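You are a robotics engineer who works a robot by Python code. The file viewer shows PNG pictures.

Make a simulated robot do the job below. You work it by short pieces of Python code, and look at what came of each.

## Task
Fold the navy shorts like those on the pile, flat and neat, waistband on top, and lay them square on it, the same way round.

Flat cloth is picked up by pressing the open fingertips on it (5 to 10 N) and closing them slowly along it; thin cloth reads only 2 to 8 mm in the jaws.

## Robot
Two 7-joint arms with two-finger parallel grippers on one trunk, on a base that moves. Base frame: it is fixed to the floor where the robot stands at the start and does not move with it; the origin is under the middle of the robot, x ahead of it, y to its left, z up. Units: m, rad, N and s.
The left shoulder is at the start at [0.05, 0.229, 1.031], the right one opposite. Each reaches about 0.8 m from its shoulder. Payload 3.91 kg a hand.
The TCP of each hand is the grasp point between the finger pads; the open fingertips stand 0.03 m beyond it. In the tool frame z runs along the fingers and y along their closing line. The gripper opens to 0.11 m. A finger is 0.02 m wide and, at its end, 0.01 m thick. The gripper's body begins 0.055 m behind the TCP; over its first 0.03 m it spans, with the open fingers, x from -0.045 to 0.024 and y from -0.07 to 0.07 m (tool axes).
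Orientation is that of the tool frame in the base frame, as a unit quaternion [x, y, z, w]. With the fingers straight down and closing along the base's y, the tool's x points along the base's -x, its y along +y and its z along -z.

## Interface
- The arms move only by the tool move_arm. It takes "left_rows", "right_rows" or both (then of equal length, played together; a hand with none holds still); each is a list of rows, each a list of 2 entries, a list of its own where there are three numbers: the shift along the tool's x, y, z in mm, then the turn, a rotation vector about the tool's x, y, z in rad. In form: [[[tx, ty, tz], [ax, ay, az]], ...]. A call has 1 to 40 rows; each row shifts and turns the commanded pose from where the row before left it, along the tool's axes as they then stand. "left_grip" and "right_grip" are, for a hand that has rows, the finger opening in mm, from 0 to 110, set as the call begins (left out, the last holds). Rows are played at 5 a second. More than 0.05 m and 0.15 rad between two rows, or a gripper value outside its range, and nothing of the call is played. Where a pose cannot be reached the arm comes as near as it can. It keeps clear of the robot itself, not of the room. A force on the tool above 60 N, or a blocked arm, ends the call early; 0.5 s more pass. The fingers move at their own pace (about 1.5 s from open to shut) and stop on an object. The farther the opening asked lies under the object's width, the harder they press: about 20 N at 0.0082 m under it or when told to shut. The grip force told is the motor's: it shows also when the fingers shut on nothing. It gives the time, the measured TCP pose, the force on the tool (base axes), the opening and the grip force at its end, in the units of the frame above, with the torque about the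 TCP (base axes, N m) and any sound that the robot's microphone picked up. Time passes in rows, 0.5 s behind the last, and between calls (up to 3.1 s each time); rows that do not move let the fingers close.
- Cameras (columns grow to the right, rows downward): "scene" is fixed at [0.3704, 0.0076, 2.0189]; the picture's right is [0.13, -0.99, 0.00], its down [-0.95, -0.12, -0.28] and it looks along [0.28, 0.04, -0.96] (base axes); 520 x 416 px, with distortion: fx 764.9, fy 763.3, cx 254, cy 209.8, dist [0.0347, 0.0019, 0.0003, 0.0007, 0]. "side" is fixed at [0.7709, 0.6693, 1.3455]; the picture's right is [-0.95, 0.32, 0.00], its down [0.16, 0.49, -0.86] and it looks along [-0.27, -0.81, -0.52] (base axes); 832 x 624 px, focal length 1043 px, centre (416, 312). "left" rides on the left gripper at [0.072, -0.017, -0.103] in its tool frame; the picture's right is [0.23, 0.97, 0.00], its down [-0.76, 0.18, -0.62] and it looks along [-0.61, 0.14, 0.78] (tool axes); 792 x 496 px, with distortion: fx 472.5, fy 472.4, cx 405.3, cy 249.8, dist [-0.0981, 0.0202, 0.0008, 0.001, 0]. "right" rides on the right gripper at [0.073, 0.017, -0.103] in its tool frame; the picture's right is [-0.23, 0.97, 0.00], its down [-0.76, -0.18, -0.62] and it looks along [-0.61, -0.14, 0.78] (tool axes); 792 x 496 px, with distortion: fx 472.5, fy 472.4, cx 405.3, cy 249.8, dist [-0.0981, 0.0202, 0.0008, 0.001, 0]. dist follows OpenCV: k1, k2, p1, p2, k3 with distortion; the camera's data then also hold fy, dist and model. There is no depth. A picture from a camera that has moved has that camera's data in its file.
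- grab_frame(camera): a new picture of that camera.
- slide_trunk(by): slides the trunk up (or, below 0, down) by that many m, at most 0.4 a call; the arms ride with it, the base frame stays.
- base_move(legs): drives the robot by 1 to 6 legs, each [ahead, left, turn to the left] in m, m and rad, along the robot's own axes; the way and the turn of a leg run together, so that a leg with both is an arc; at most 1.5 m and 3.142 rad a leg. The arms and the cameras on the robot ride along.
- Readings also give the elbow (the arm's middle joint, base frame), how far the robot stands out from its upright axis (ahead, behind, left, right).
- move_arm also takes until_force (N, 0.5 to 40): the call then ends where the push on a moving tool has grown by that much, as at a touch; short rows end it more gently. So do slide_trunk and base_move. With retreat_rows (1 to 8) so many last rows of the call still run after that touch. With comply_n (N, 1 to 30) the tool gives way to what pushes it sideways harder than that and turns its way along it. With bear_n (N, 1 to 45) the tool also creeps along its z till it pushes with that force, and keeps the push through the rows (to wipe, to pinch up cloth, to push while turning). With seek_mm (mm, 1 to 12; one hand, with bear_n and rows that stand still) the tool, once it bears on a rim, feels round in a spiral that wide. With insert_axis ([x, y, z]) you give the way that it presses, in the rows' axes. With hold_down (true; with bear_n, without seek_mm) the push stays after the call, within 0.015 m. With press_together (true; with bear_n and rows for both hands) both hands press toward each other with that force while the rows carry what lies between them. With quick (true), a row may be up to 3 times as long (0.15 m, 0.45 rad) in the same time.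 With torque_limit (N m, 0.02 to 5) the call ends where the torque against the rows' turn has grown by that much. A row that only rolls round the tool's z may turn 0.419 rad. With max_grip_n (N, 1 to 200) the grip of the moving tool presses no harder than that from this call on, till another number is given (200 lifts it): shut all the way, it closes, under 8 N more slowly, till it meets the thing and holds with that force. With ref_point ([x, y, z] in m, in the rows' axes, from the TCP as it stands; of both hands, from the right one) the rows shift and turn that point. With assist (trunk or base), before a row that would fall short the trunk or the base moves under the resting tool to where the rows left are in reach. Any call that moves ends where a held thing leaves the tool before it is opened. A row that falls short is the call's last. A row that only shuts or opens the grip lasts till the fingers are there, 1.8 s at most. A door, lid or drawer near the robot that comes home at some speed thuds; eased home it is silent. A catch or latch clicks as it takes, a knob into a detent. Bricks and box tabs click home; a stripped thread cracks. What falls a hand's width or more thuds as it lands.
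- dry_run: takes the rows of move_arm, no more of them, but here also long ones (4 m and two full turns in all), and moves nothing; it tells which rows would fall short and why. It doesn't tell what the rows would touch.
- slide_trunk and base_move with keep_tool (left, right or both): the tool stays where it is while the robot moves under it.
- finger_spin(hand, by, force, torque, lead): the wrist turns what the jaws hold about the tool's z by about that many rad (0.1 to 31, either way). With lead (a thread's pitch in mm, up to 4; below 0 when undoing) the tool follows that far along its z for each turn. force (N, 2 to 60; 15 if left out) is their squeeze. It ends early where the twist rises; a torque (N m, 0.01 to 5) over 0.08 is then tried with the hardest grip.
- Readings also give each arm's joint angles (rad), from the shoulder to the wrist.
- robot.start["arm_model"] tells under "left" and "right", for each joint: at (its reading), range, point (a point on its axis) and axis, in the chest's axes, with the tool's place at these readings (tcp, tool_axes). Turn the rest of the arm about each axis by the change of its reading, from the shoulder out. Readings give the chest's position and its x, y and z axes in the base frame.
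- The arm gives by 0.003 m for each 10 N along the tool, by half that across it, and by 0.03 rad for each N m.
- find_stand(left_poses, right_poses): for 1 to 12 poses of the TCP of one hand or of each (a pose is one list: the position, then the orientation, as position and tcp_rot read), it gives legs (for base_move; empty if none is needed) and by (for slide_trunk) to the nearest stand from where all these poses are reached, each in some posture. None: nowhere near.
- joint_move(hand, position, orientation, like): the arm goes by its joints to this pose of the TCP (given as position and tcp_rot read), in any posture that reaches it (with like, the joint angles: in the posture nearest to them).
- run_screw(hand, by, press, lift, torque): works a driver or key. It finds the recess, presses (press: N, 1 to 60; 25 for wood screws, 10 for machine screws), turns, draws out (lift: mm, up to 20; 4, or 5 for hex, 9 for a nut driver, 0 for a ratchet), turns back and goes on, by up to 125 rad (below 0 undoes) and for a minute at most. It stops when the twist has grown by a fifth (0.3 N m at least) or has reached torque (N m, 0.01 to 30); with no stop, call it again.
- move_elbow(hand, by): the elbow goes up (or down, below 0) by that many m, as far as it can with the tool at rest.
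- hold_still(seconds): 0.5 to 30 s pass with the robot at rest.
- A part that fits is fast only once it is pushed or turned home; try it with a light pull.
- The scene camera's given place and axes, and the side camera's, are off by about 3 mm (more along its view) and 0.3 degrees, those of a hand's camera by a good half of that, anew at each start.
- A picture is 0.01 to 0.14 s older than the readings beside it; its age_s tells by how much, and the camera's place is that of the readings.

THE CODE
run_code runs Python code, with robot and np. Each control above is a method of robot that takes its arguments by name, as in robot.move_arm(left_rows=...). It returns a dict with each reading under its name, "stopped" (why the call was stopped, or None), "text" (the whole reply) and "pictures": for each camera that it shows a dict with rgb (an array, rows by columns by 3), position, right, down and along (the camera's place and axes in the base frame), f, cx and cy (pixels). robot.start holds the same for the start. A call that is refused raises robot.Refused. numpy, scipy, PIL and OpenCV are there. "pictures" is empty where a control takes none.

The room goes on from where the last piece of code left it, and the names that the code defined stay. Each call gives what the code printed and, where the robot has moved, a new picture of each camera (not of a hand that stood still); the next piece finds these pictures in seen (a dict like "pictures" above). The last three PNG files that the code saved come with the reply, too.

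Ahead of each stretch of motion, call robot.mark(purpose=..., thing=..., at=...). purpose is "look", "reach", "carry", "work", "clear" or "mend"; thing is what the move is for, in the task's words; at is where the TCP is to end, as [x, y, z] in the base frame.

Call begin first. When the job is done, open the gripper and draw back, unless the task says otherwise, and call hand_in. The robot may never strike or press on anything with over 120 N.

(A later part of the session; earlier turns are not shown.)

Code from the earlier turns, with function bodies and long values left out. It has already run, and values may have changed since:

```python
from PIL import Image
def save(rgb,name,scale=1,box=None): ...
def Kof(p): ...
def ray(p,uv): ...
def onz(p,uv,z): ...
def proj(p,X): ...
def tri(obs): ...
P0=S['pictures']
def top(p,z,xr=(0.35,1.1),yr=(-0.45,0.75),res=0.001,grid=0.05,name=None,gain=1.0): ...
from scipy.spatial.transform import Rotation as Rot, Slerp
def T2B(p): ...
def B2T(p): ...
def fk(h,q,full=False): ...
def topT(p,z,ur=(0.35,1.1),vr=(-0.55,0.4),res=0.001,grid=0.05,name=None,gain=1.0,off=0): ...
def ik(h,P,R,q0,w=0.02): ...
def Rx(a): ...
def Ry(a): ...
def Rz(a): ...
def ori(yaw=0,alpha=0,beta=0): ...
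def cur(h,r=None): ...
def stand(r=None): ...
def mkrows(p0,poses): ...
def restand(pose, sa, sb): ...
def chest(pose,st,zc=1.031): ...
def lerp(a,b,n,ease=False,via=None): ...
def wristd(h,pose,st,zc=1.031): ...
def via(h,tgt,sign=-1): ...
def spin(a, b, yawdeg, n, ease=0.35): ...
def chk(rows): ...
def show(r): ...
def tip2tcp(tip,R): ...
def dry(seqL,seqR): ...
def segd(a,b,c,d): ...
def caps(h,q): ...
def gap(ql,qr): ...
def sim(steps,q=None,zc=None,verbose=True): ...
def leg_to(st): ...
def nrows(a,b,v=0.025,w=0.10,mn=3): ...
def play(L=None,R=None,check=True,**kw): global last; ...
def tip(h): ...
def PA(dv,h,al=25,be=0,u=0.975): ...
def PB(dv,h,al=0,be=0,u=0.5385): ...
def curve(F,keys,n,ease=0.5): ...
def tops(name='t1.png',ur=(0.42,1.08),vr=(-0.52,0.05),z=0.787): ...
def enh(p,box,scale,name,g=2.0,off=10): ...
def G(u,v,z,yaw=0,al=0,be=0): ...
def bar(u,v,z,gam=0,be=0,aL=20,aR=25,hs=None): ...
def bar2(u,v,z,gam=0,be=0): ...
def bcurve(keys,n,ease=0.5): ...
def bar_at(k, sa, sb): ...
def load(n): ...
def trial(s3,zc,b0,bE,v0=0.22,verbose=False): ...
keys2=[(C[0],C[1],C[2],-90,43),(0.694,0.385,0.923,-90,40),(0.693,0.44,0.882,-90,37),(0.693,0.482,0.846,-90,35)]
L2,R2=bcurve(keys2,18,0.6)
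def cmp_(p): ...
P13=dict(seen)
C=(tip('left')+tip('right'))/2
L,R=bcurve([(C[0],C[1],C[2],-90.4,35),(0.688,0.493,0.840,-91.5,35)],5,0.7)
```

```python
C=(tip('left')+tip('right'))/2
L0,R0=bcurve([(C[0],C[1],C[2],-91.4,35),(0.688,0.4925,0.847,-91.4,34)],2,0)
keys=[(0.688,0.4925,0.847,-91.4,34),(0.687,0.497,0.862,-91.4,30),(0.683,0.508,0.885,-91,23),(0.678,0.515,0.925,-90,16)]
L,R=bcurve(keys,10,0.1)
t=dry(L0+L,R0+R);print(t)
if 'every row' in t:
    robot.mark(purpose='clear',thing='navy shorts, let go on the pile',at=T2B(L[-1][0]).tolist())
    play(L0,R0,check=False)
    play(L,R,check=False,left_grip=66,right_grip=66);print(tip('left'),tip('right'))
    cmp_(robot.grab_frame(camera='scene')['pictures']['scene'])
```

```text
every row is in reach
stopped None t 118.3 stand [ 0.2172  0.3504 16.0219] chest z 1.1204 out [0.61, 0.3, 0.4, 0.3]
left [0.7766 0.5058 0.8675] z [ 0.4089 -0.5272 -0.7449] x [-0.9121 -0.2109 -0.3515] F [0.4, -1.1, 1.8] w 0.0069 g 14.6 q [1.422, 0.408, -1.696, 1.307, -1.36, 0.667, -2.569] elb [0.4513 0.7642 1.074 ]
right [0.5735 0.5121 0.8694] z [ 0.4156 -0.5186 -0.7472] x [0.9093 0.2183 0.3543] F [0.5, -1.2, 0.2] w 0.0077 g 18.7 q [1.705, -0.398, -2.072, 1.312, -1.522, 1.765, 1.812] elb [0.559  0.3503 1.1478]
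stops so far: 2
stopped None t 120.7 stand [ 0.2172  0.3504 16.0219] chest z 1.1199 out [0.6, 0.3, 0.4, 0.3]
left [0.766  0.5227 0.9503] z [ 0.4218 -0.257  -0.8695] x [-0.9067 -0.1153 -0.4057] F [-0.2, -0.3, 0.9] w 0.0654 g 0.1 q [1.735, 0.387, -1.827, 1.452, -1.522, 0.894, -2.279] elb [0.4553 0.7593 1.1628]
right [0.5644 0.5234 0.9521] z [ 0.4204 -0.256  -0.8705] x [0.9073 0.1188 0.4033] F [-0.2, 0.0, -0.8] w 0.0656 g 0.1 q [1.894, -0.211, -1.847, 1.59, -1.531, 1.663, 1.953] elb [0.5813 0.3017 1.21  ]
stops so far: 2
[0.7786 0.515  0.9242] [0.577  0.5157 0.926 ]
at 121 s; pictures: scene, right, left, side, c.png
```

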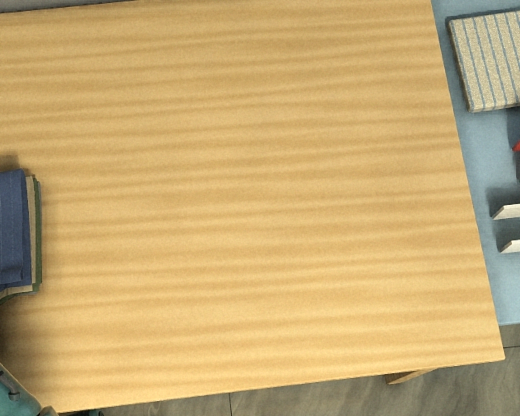

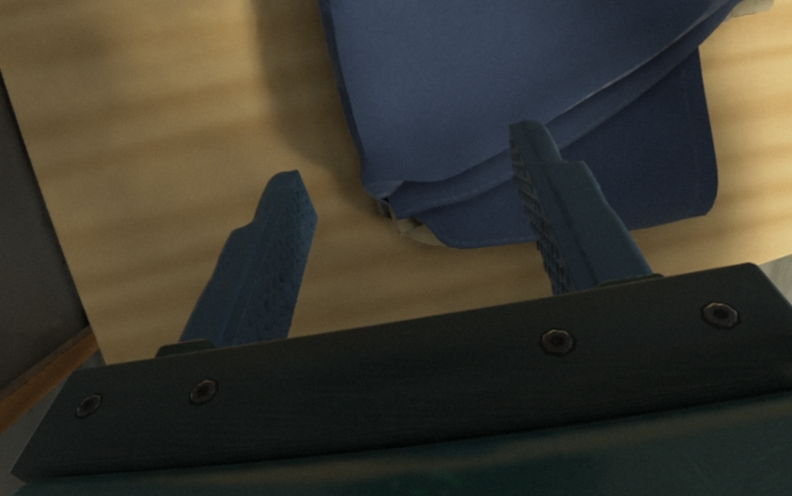

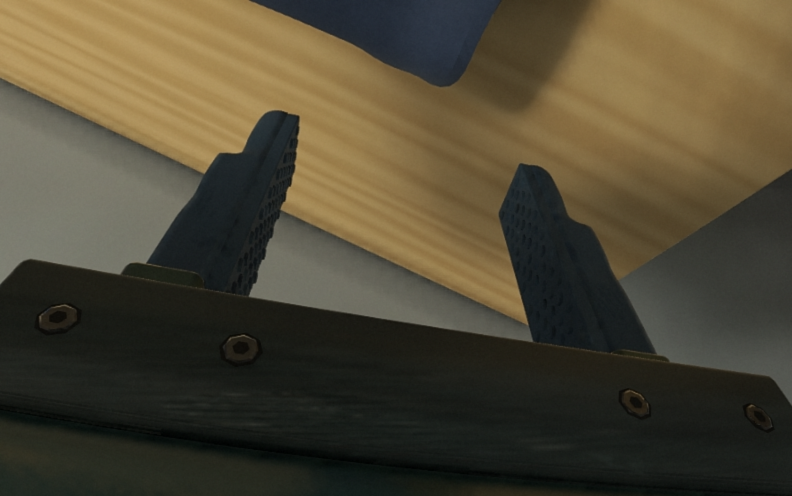

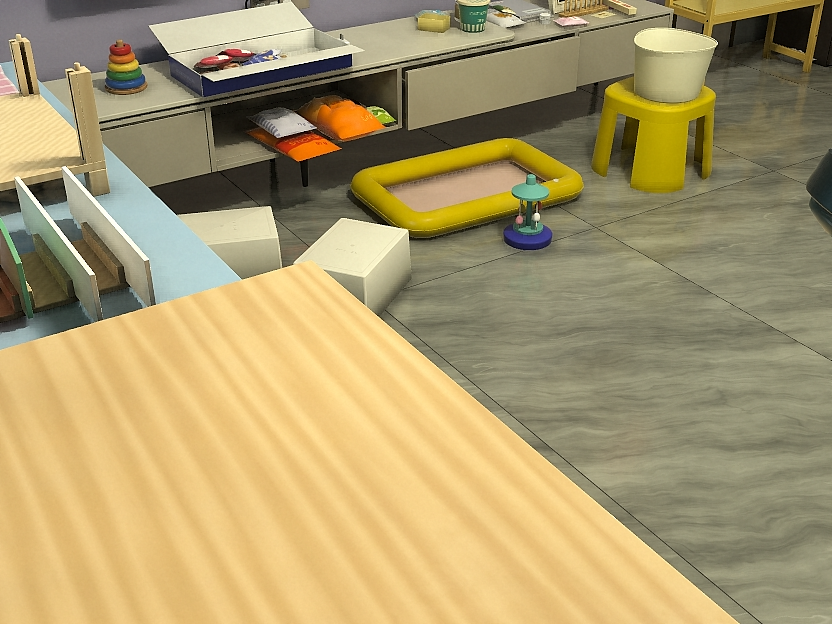

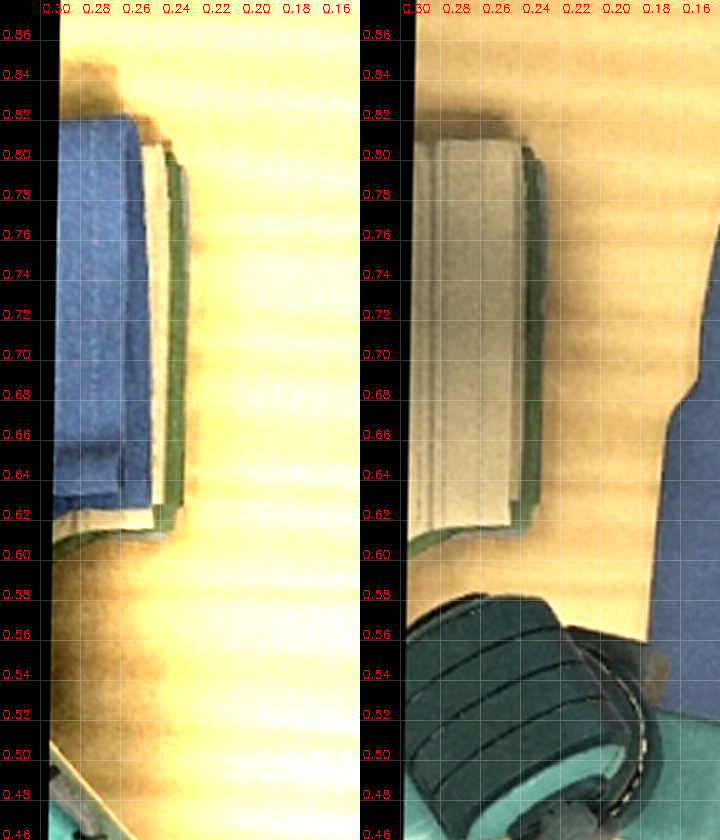

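```python
P14=dict(seen)
enh(P14['right'],(300,0,792,280),2.4,'a.png',3,8)
tl=tip('left');tr=tip('right');n=18
st=stand()
cL,cR=cur('left'),cur('right')
tL=(np.array([0.535,0.455,1.13]),ori(180,0,-6));tR=(np.array([0.56,0.12,1.06]),ori(20,0,0))
L=lerp(cL,tL,n,True);R=lerp(cR,tR,n,True)
# right hand leads
ts=np.minimum(1,np.arange(1,n+1)/n*1.25);ts=0.5*ts+0.5*(3*ts**2-2*ts**3)
rv=Rot.from_matrix(cR[1].T@tR[1]).as_rotvec()
R=[(cR[0]+(tR[0]-cR[0])*t,cR[1]@Rot.from_rotvec(rv*t).as_matrix()) for t in ts]
o=sim([('%d'%i,st,L[i],R[i]) for i in range(1,n,2)])
print(chk(mkrows(cL,L)),chk(mkrows(cR,R)))
print(dry(L,R))
```

```text
1        eL 0.000 eR 0.000 gap 0.021 [ 1.77  0.4  -1.82  1.5  -1.5   0.95 -2.25] [ 1.92 -0.06 -1.82  1.77 -1.52  1.64  1.96]
3        eL 0.000 eR 0.000 gap 0.029 [ 1.83  0.41 -1.81  1.57 -1.46  1.02 -2.21] [ 1.95  0.15 -1.78  1.99 -1.49  1.62  1.93]
5        eL 0.000 eR 0.000 gap 0.042 [ 1.89  0.42 -1.79  1.65 -1.4   1.1  -2.17] [ 1.99  0.42 -1.74  2.2  -1.45  1.6   1.84]
7        eL 0.000 eR 0.000 gap 0.077 [ 1.95  0.43 -1.76  1.71 -1.33  1.19 -2.13] [ 2.02  0.73 -1.7   2.36 -1.37  1.62  1.64]
9        eL 0.000 eR 0.000 gap 0.113 [ 2.01  0.43 -1.73  1.76 -1.24  1.28 -2.09] [ 2.06  1.05 -1.65  2.43 -1.27  1.68  1.38]
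11       eL 0.000 eR 0.000 gap 0.150 [ 2.07  0.42 -1.69  1.8  -1.15  1.36 -2.05] [ 2.1   1.3  -1.61  2.42 -1.19  1.78  1.11]
13       eL 0.000 eR 0.000 gap 0.181 [ 2.12  0.41 -1.65  1.82 -1.06  1.43 -2.01] [ 2.12  1.46 -1.59  2.38 -1.14  1.89  0.92]
15       eL 0.000 eR 0.000 gap 0.181 [ 2.16  0.4  -1.61  1.83 -0.98  1.49 -1.98] [ 2.13  1.48 -1.58  2.37 -1.13  1.9   0.89]
17       eL 0.000 eR 0.000 gap 0.178 [ 2.19  0.39 -1.59  1.83 -0.92  1.53 -1.96] [ 2.13  1.48 -1.58  2.37 -1.13  1.9   0.89]
(np.float64(20.80955302731545), np.float64(0.032643486084451966)) (np.float64(36.174525340452554), np.float64(0.050848581975040656))
every row is in reach
at 121 s; pictures: scene, side, a.png
```

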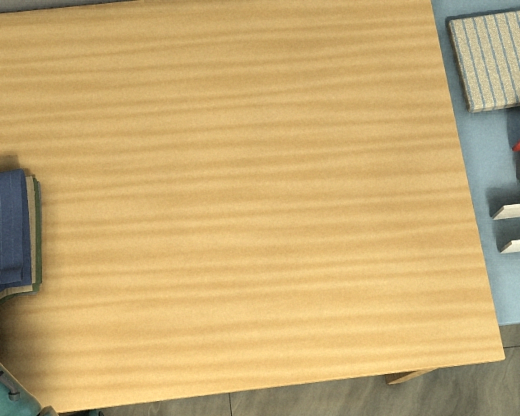

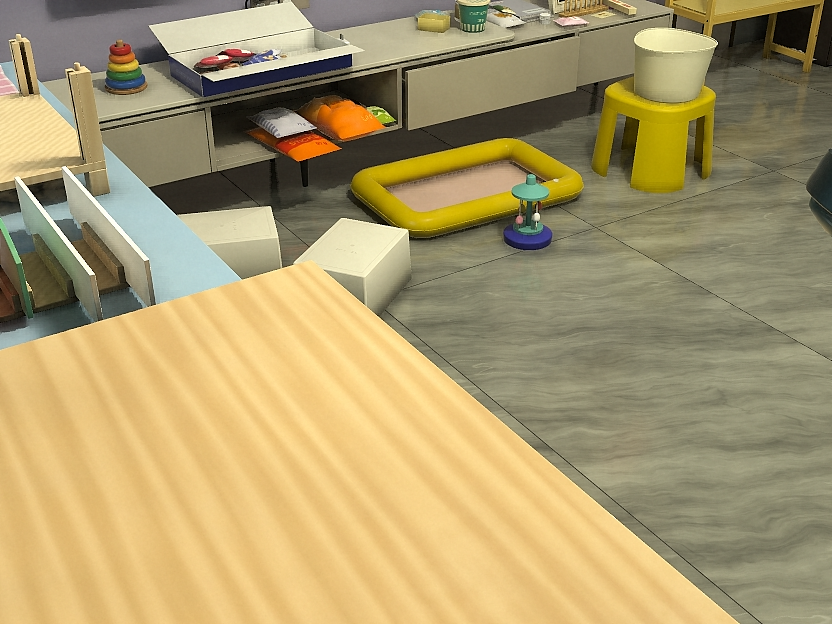

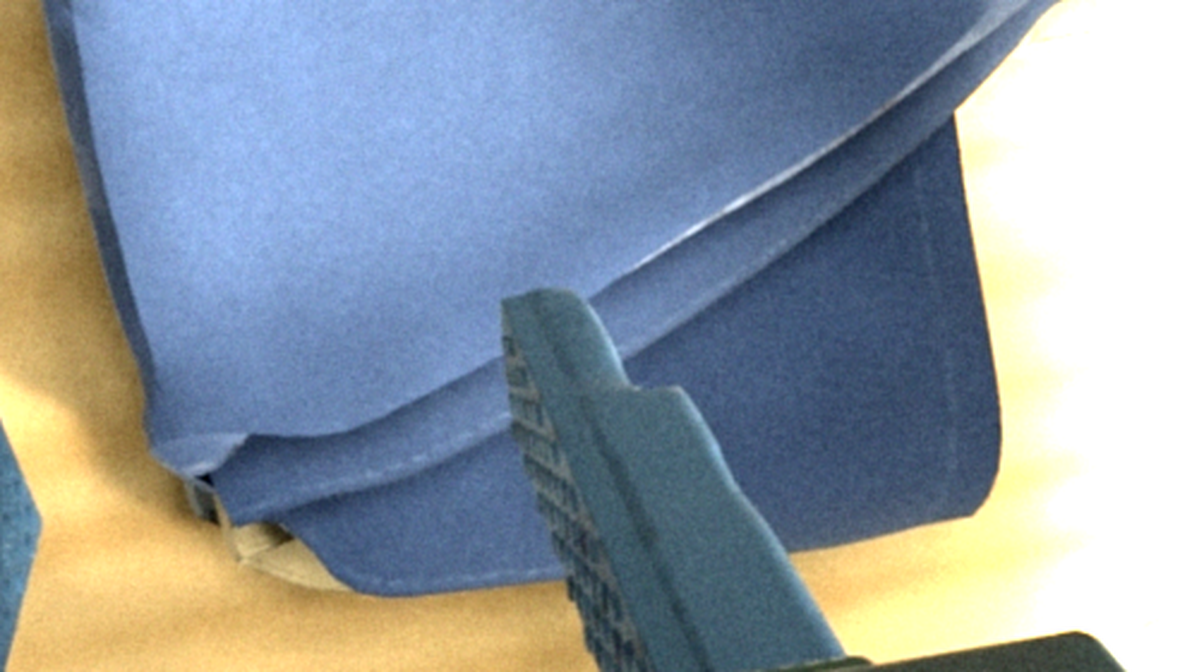

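```python
tL=(np.array([0.57,0.39,1.15]),ori(180,-4,-8));tR=(np.array([0.62,0.10,1.05]),ori(10,0,0))
L=lerp(cL,tL,n,True)
rv=Rot.from_matrix(cR[1].T@tR[1]).as_rotvec()
R=[(cR[0]+(tR[0]-cR[0])*t,cR[1]@Rot.from_rotvec(rv*t).as_matrix()) for t in ts]
o=sim([('%d'%i,st,L[i],R[i]) for i in range(1,n,2)],verbose=False)
print([round(float(x[2]),3) for x in o])
for x in o[::2]: print(Rz(st[2])@fk('left',x[3]['left'],True)[2][3]+np.array([st[0],st[1],1.12]),Rz(st[2])@fk('right',x[3]['right'],True)[2][3]+np.array([st[0],st[1],1.12]))
robot.mark(purpose='clear',thing='hands, away from the pile',at=T2B(tL[0]).tolist())
if min(x[2] for x in o)>0.012:
    play(L,R,left_grip=110,right_grip=110)
    p=robot.grab_frame(camera='left')['pictures']['left']
    topT(p,0.83,ur=(0.46,0.9),vr=(0.18,0.6),res=0.0005,gain=2.2,off=10,grid=0.02,name='a.png')
```

```text
[0.016, 0.021, 0.025, 0.058, 0.085, 0.122, 0.153, 0.155, 0.154]
[0.4535 0.7582 1.1746] [0.599  0.2587 1.2207]
[0.4487 0.7513 1.208 ] [0.6154 0.1008 1.2308]
[0.4437 0.7336 1.2456] [ 0.5394 -0.0723  1.192 ]
[0.4385 0.7089 1.2782] [ 0.4632 -0.1344  1.1486]
[0.4338 0.688  1.2989] [ 0.4596 -0.1363  1.1465]
stopped None t 124.6 stand [ 0.2172  0.3504 16.0219] chest z 1.1213 out [0.41, 0.3, 0.32, 0.6]
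left [0.5697 0.3891 1.1491] z [ 0.0758 -0.1394 -0.9873] x [-0.9971 -0.0072 -0.0756] F [-0.4, -0.1, 0.5] w 0.1099 g 0.0 q [2.175, 0.185, -1.534, 1.641, -0.988, 1.506, -1.925] elb [0.4363 0.6888 1.2972]
right [0.6201 0.0994 1.0483] z [ 0.0041  0.0039 -1.    ] x [0.985  0.1726 0.0047] F [-0.2, -0.1, -0.2] w 0.1101 g 0.1 q [2.093, 1.466, -1.684, 2.189, -1.285, 1.859, 0.871] elb [ 0.4592 -0.1389  1.145 ]
stops so far: 2
at 125 s; pictures: scene, right, left, side, a.png
```

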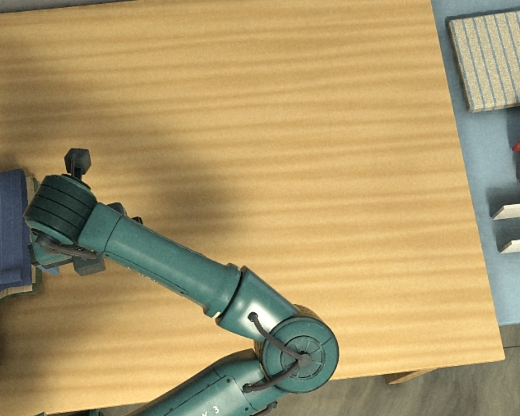

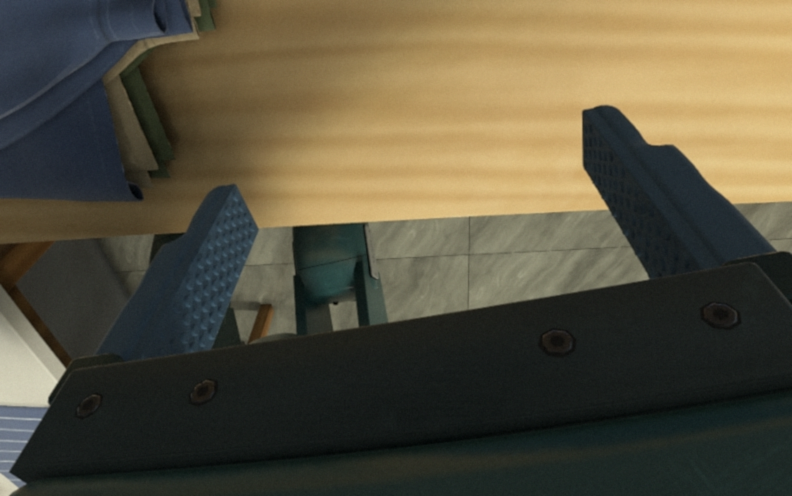

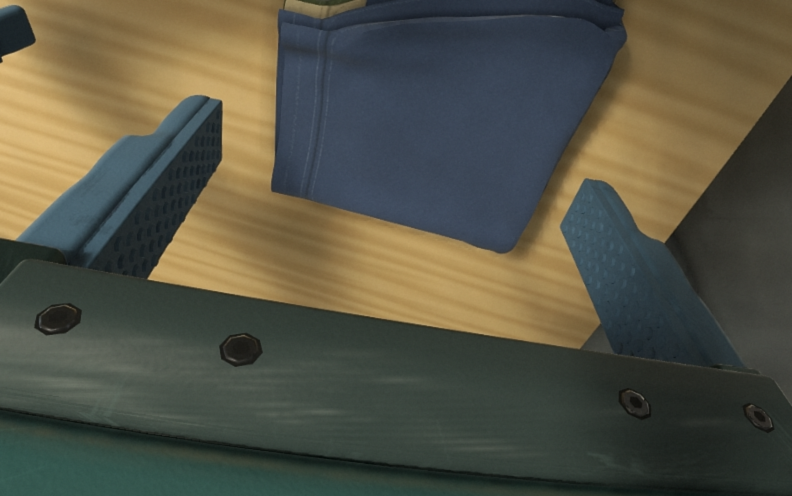

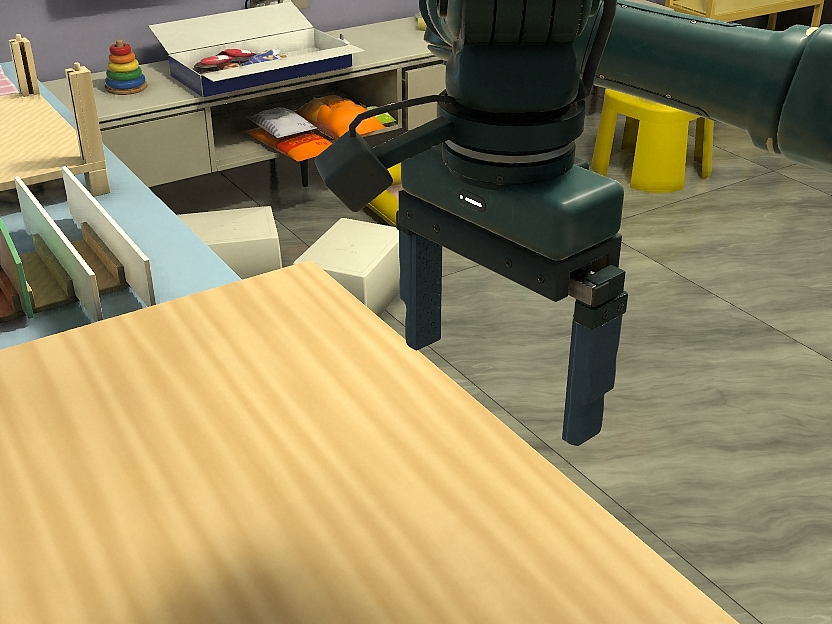

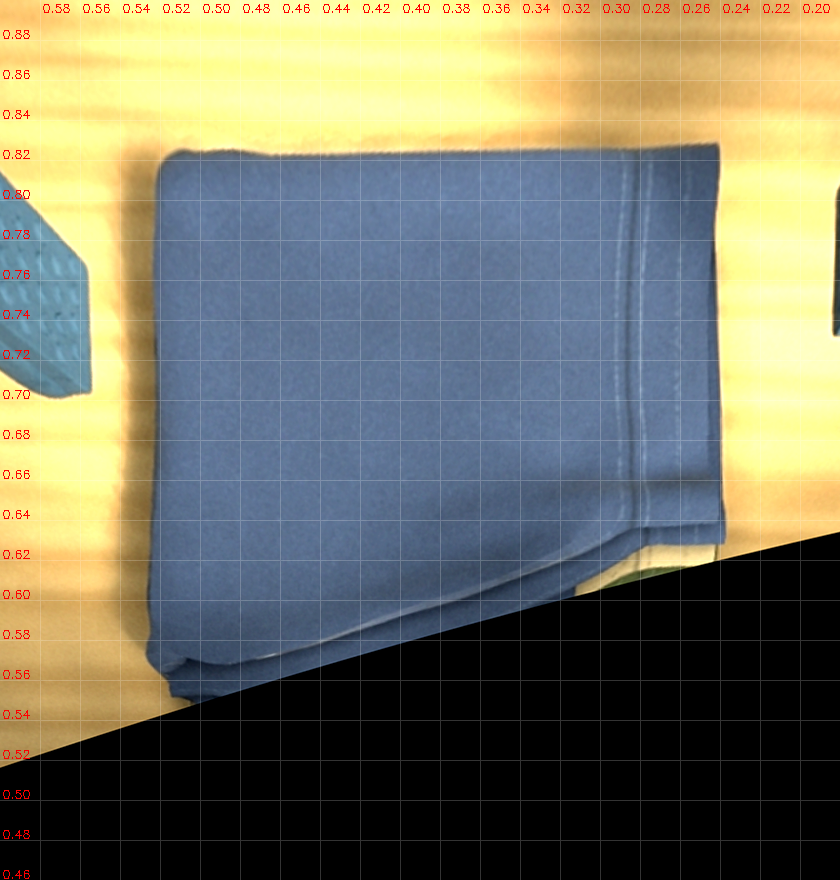

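```python
P15=dict(seen)
enh(P15['right'],(0,0,250,230),4.2,'a.png',2.4,5)
topT(P15['right'],0.822,ur=(0.44,0.68),vr=(0.2,0.52),res=0.0003,gain=2.2,off=5,grid=0.02,name='b.png')
for nme,obs in[('hem corner',[(P15['right'],(143,197)),(P14['right'],(707,214))]),('waist top corner',[(P15['right'],(163,34)),(P15['left'],(281,24))]),('far fold corner',[(P15['left'],(508,252)),(P14['left'],(450,86))])]:
    X,e=tri(obs);print(nme,B2T(X),e)
```

```text
hem corner [0.5076 0.3194 0.8349] [0.0009, 0.0009]
waist top corner [0.6336 0.2487 0.8516] [0.0003, 0.0003]
far fold corner [0.8083 0.5141 0.8454] [0.0002, 0.0002]
at 125 s; pictures: a.png, b.png
```

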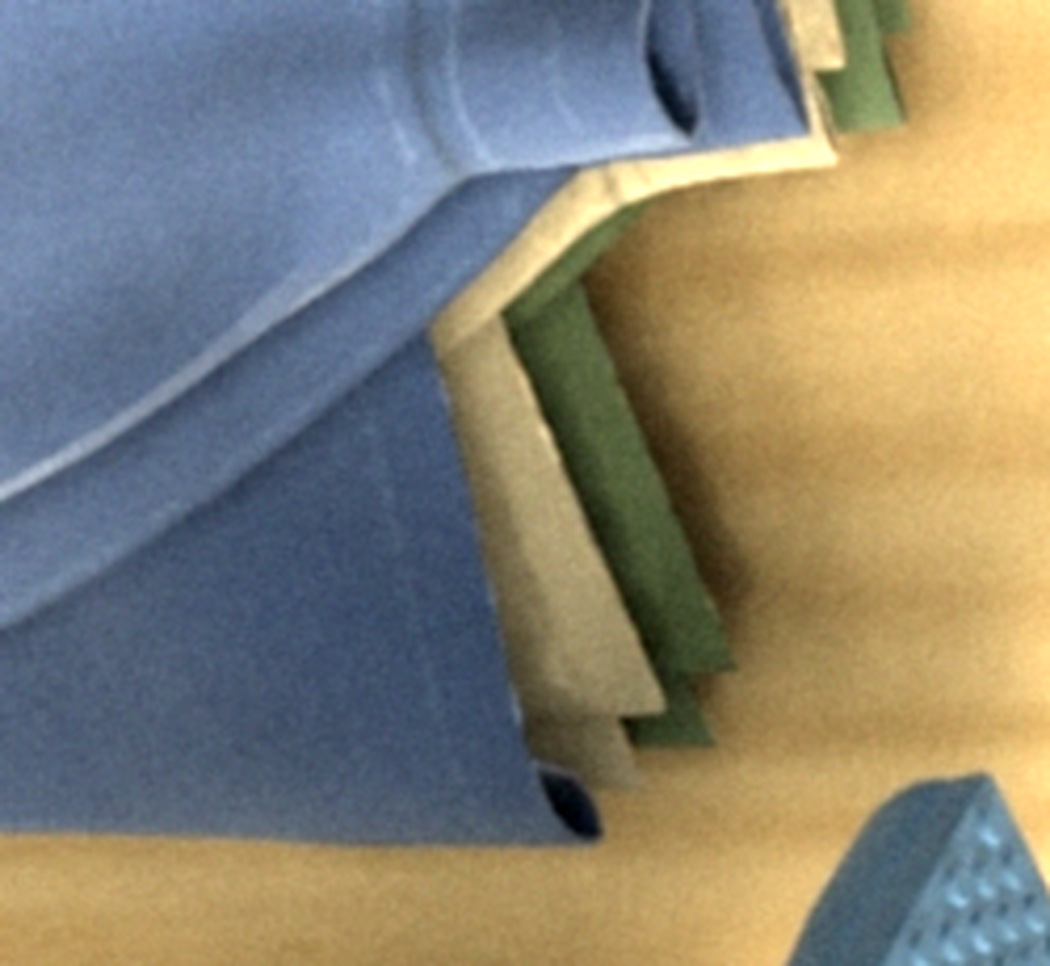

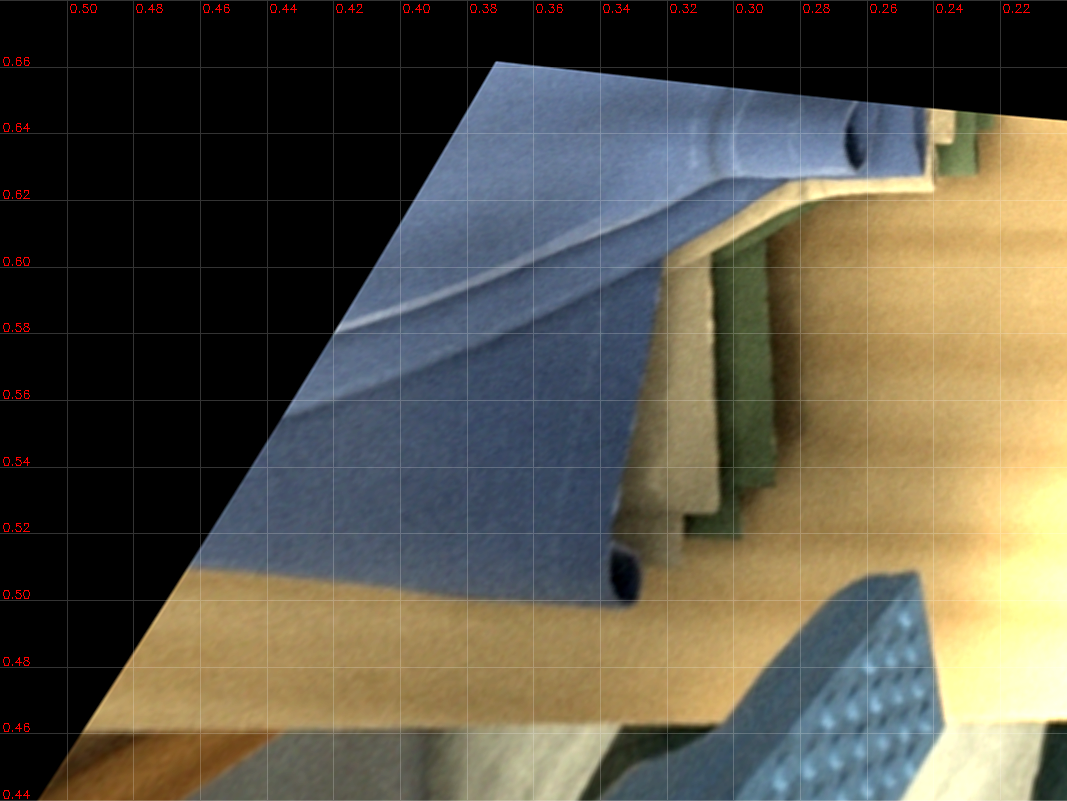

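```python
print('beige hem now',B2T(onz(P15['right'],(158,169),0.817)),'was [0.527 0.310]')
print('beige waist now',B2T(onz(P15['right'],(199,38),0.819)),'was [0.625 0.241]')
a=np.asarray(P0['side']['rgb'])[20:330,0:300];b=np.asarray(P15['side']['rgb'])[20:330,0:300]
c=np.asarray(P0['scene']['rgb'])[0:310,430:520];e=np.asarray(P15['scene']['rgb'])[0:310,430:520]
save(np.hstack([a,b,c,e]),'a.png',1.6)
for nme,u1,u2 in[('far edge',(285,195),(470,242)),('fold',(530,225),(615,60))]:
    A=B2T(onz(P15['left'],u1,0.84));B=B2T(onz(P15['left'],u2,0.84));print(nme,A,B,np.degrees(np.arctan2(*(B-A)[[1,0]])))
```

```text
beige hem now [0.5238 0.3082 0.817 ] was [0.527 0.310]
beige waist now [0.6223 0.2411 0.819 ] was [0.625 0.241]
far edge [0.8206 0.2606 0.84  ] [0.8135 0.4719 0.84  ] 91.91403491691452
fold [0.7694 0.5236 0.84  ] [0.5881 0.5234 0.84  ] -179.93027498043335
at 125 s; pictures: a.png
```

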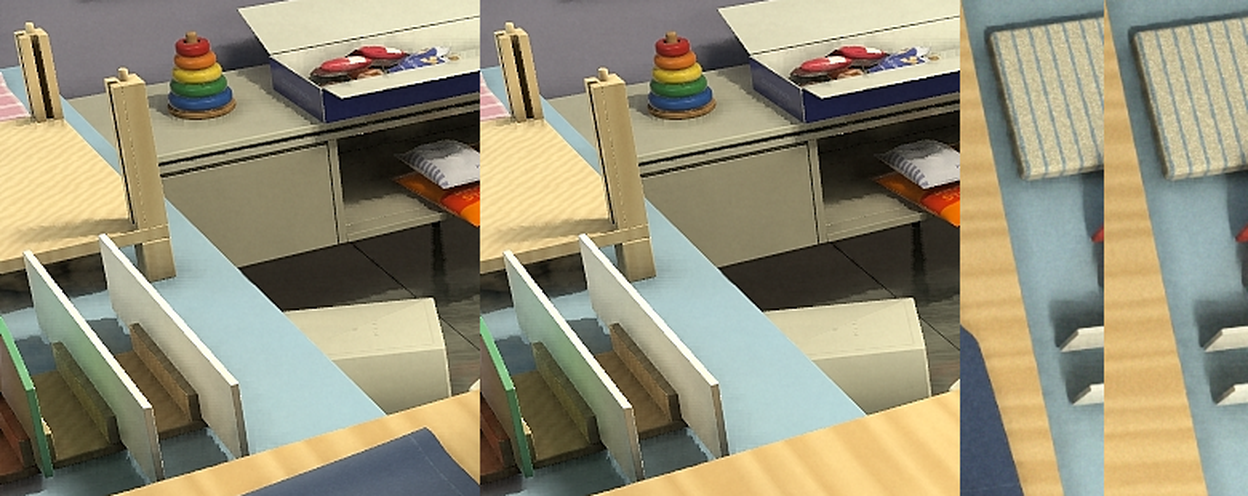

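Request:
hand_in()

```text
Handed in.
```

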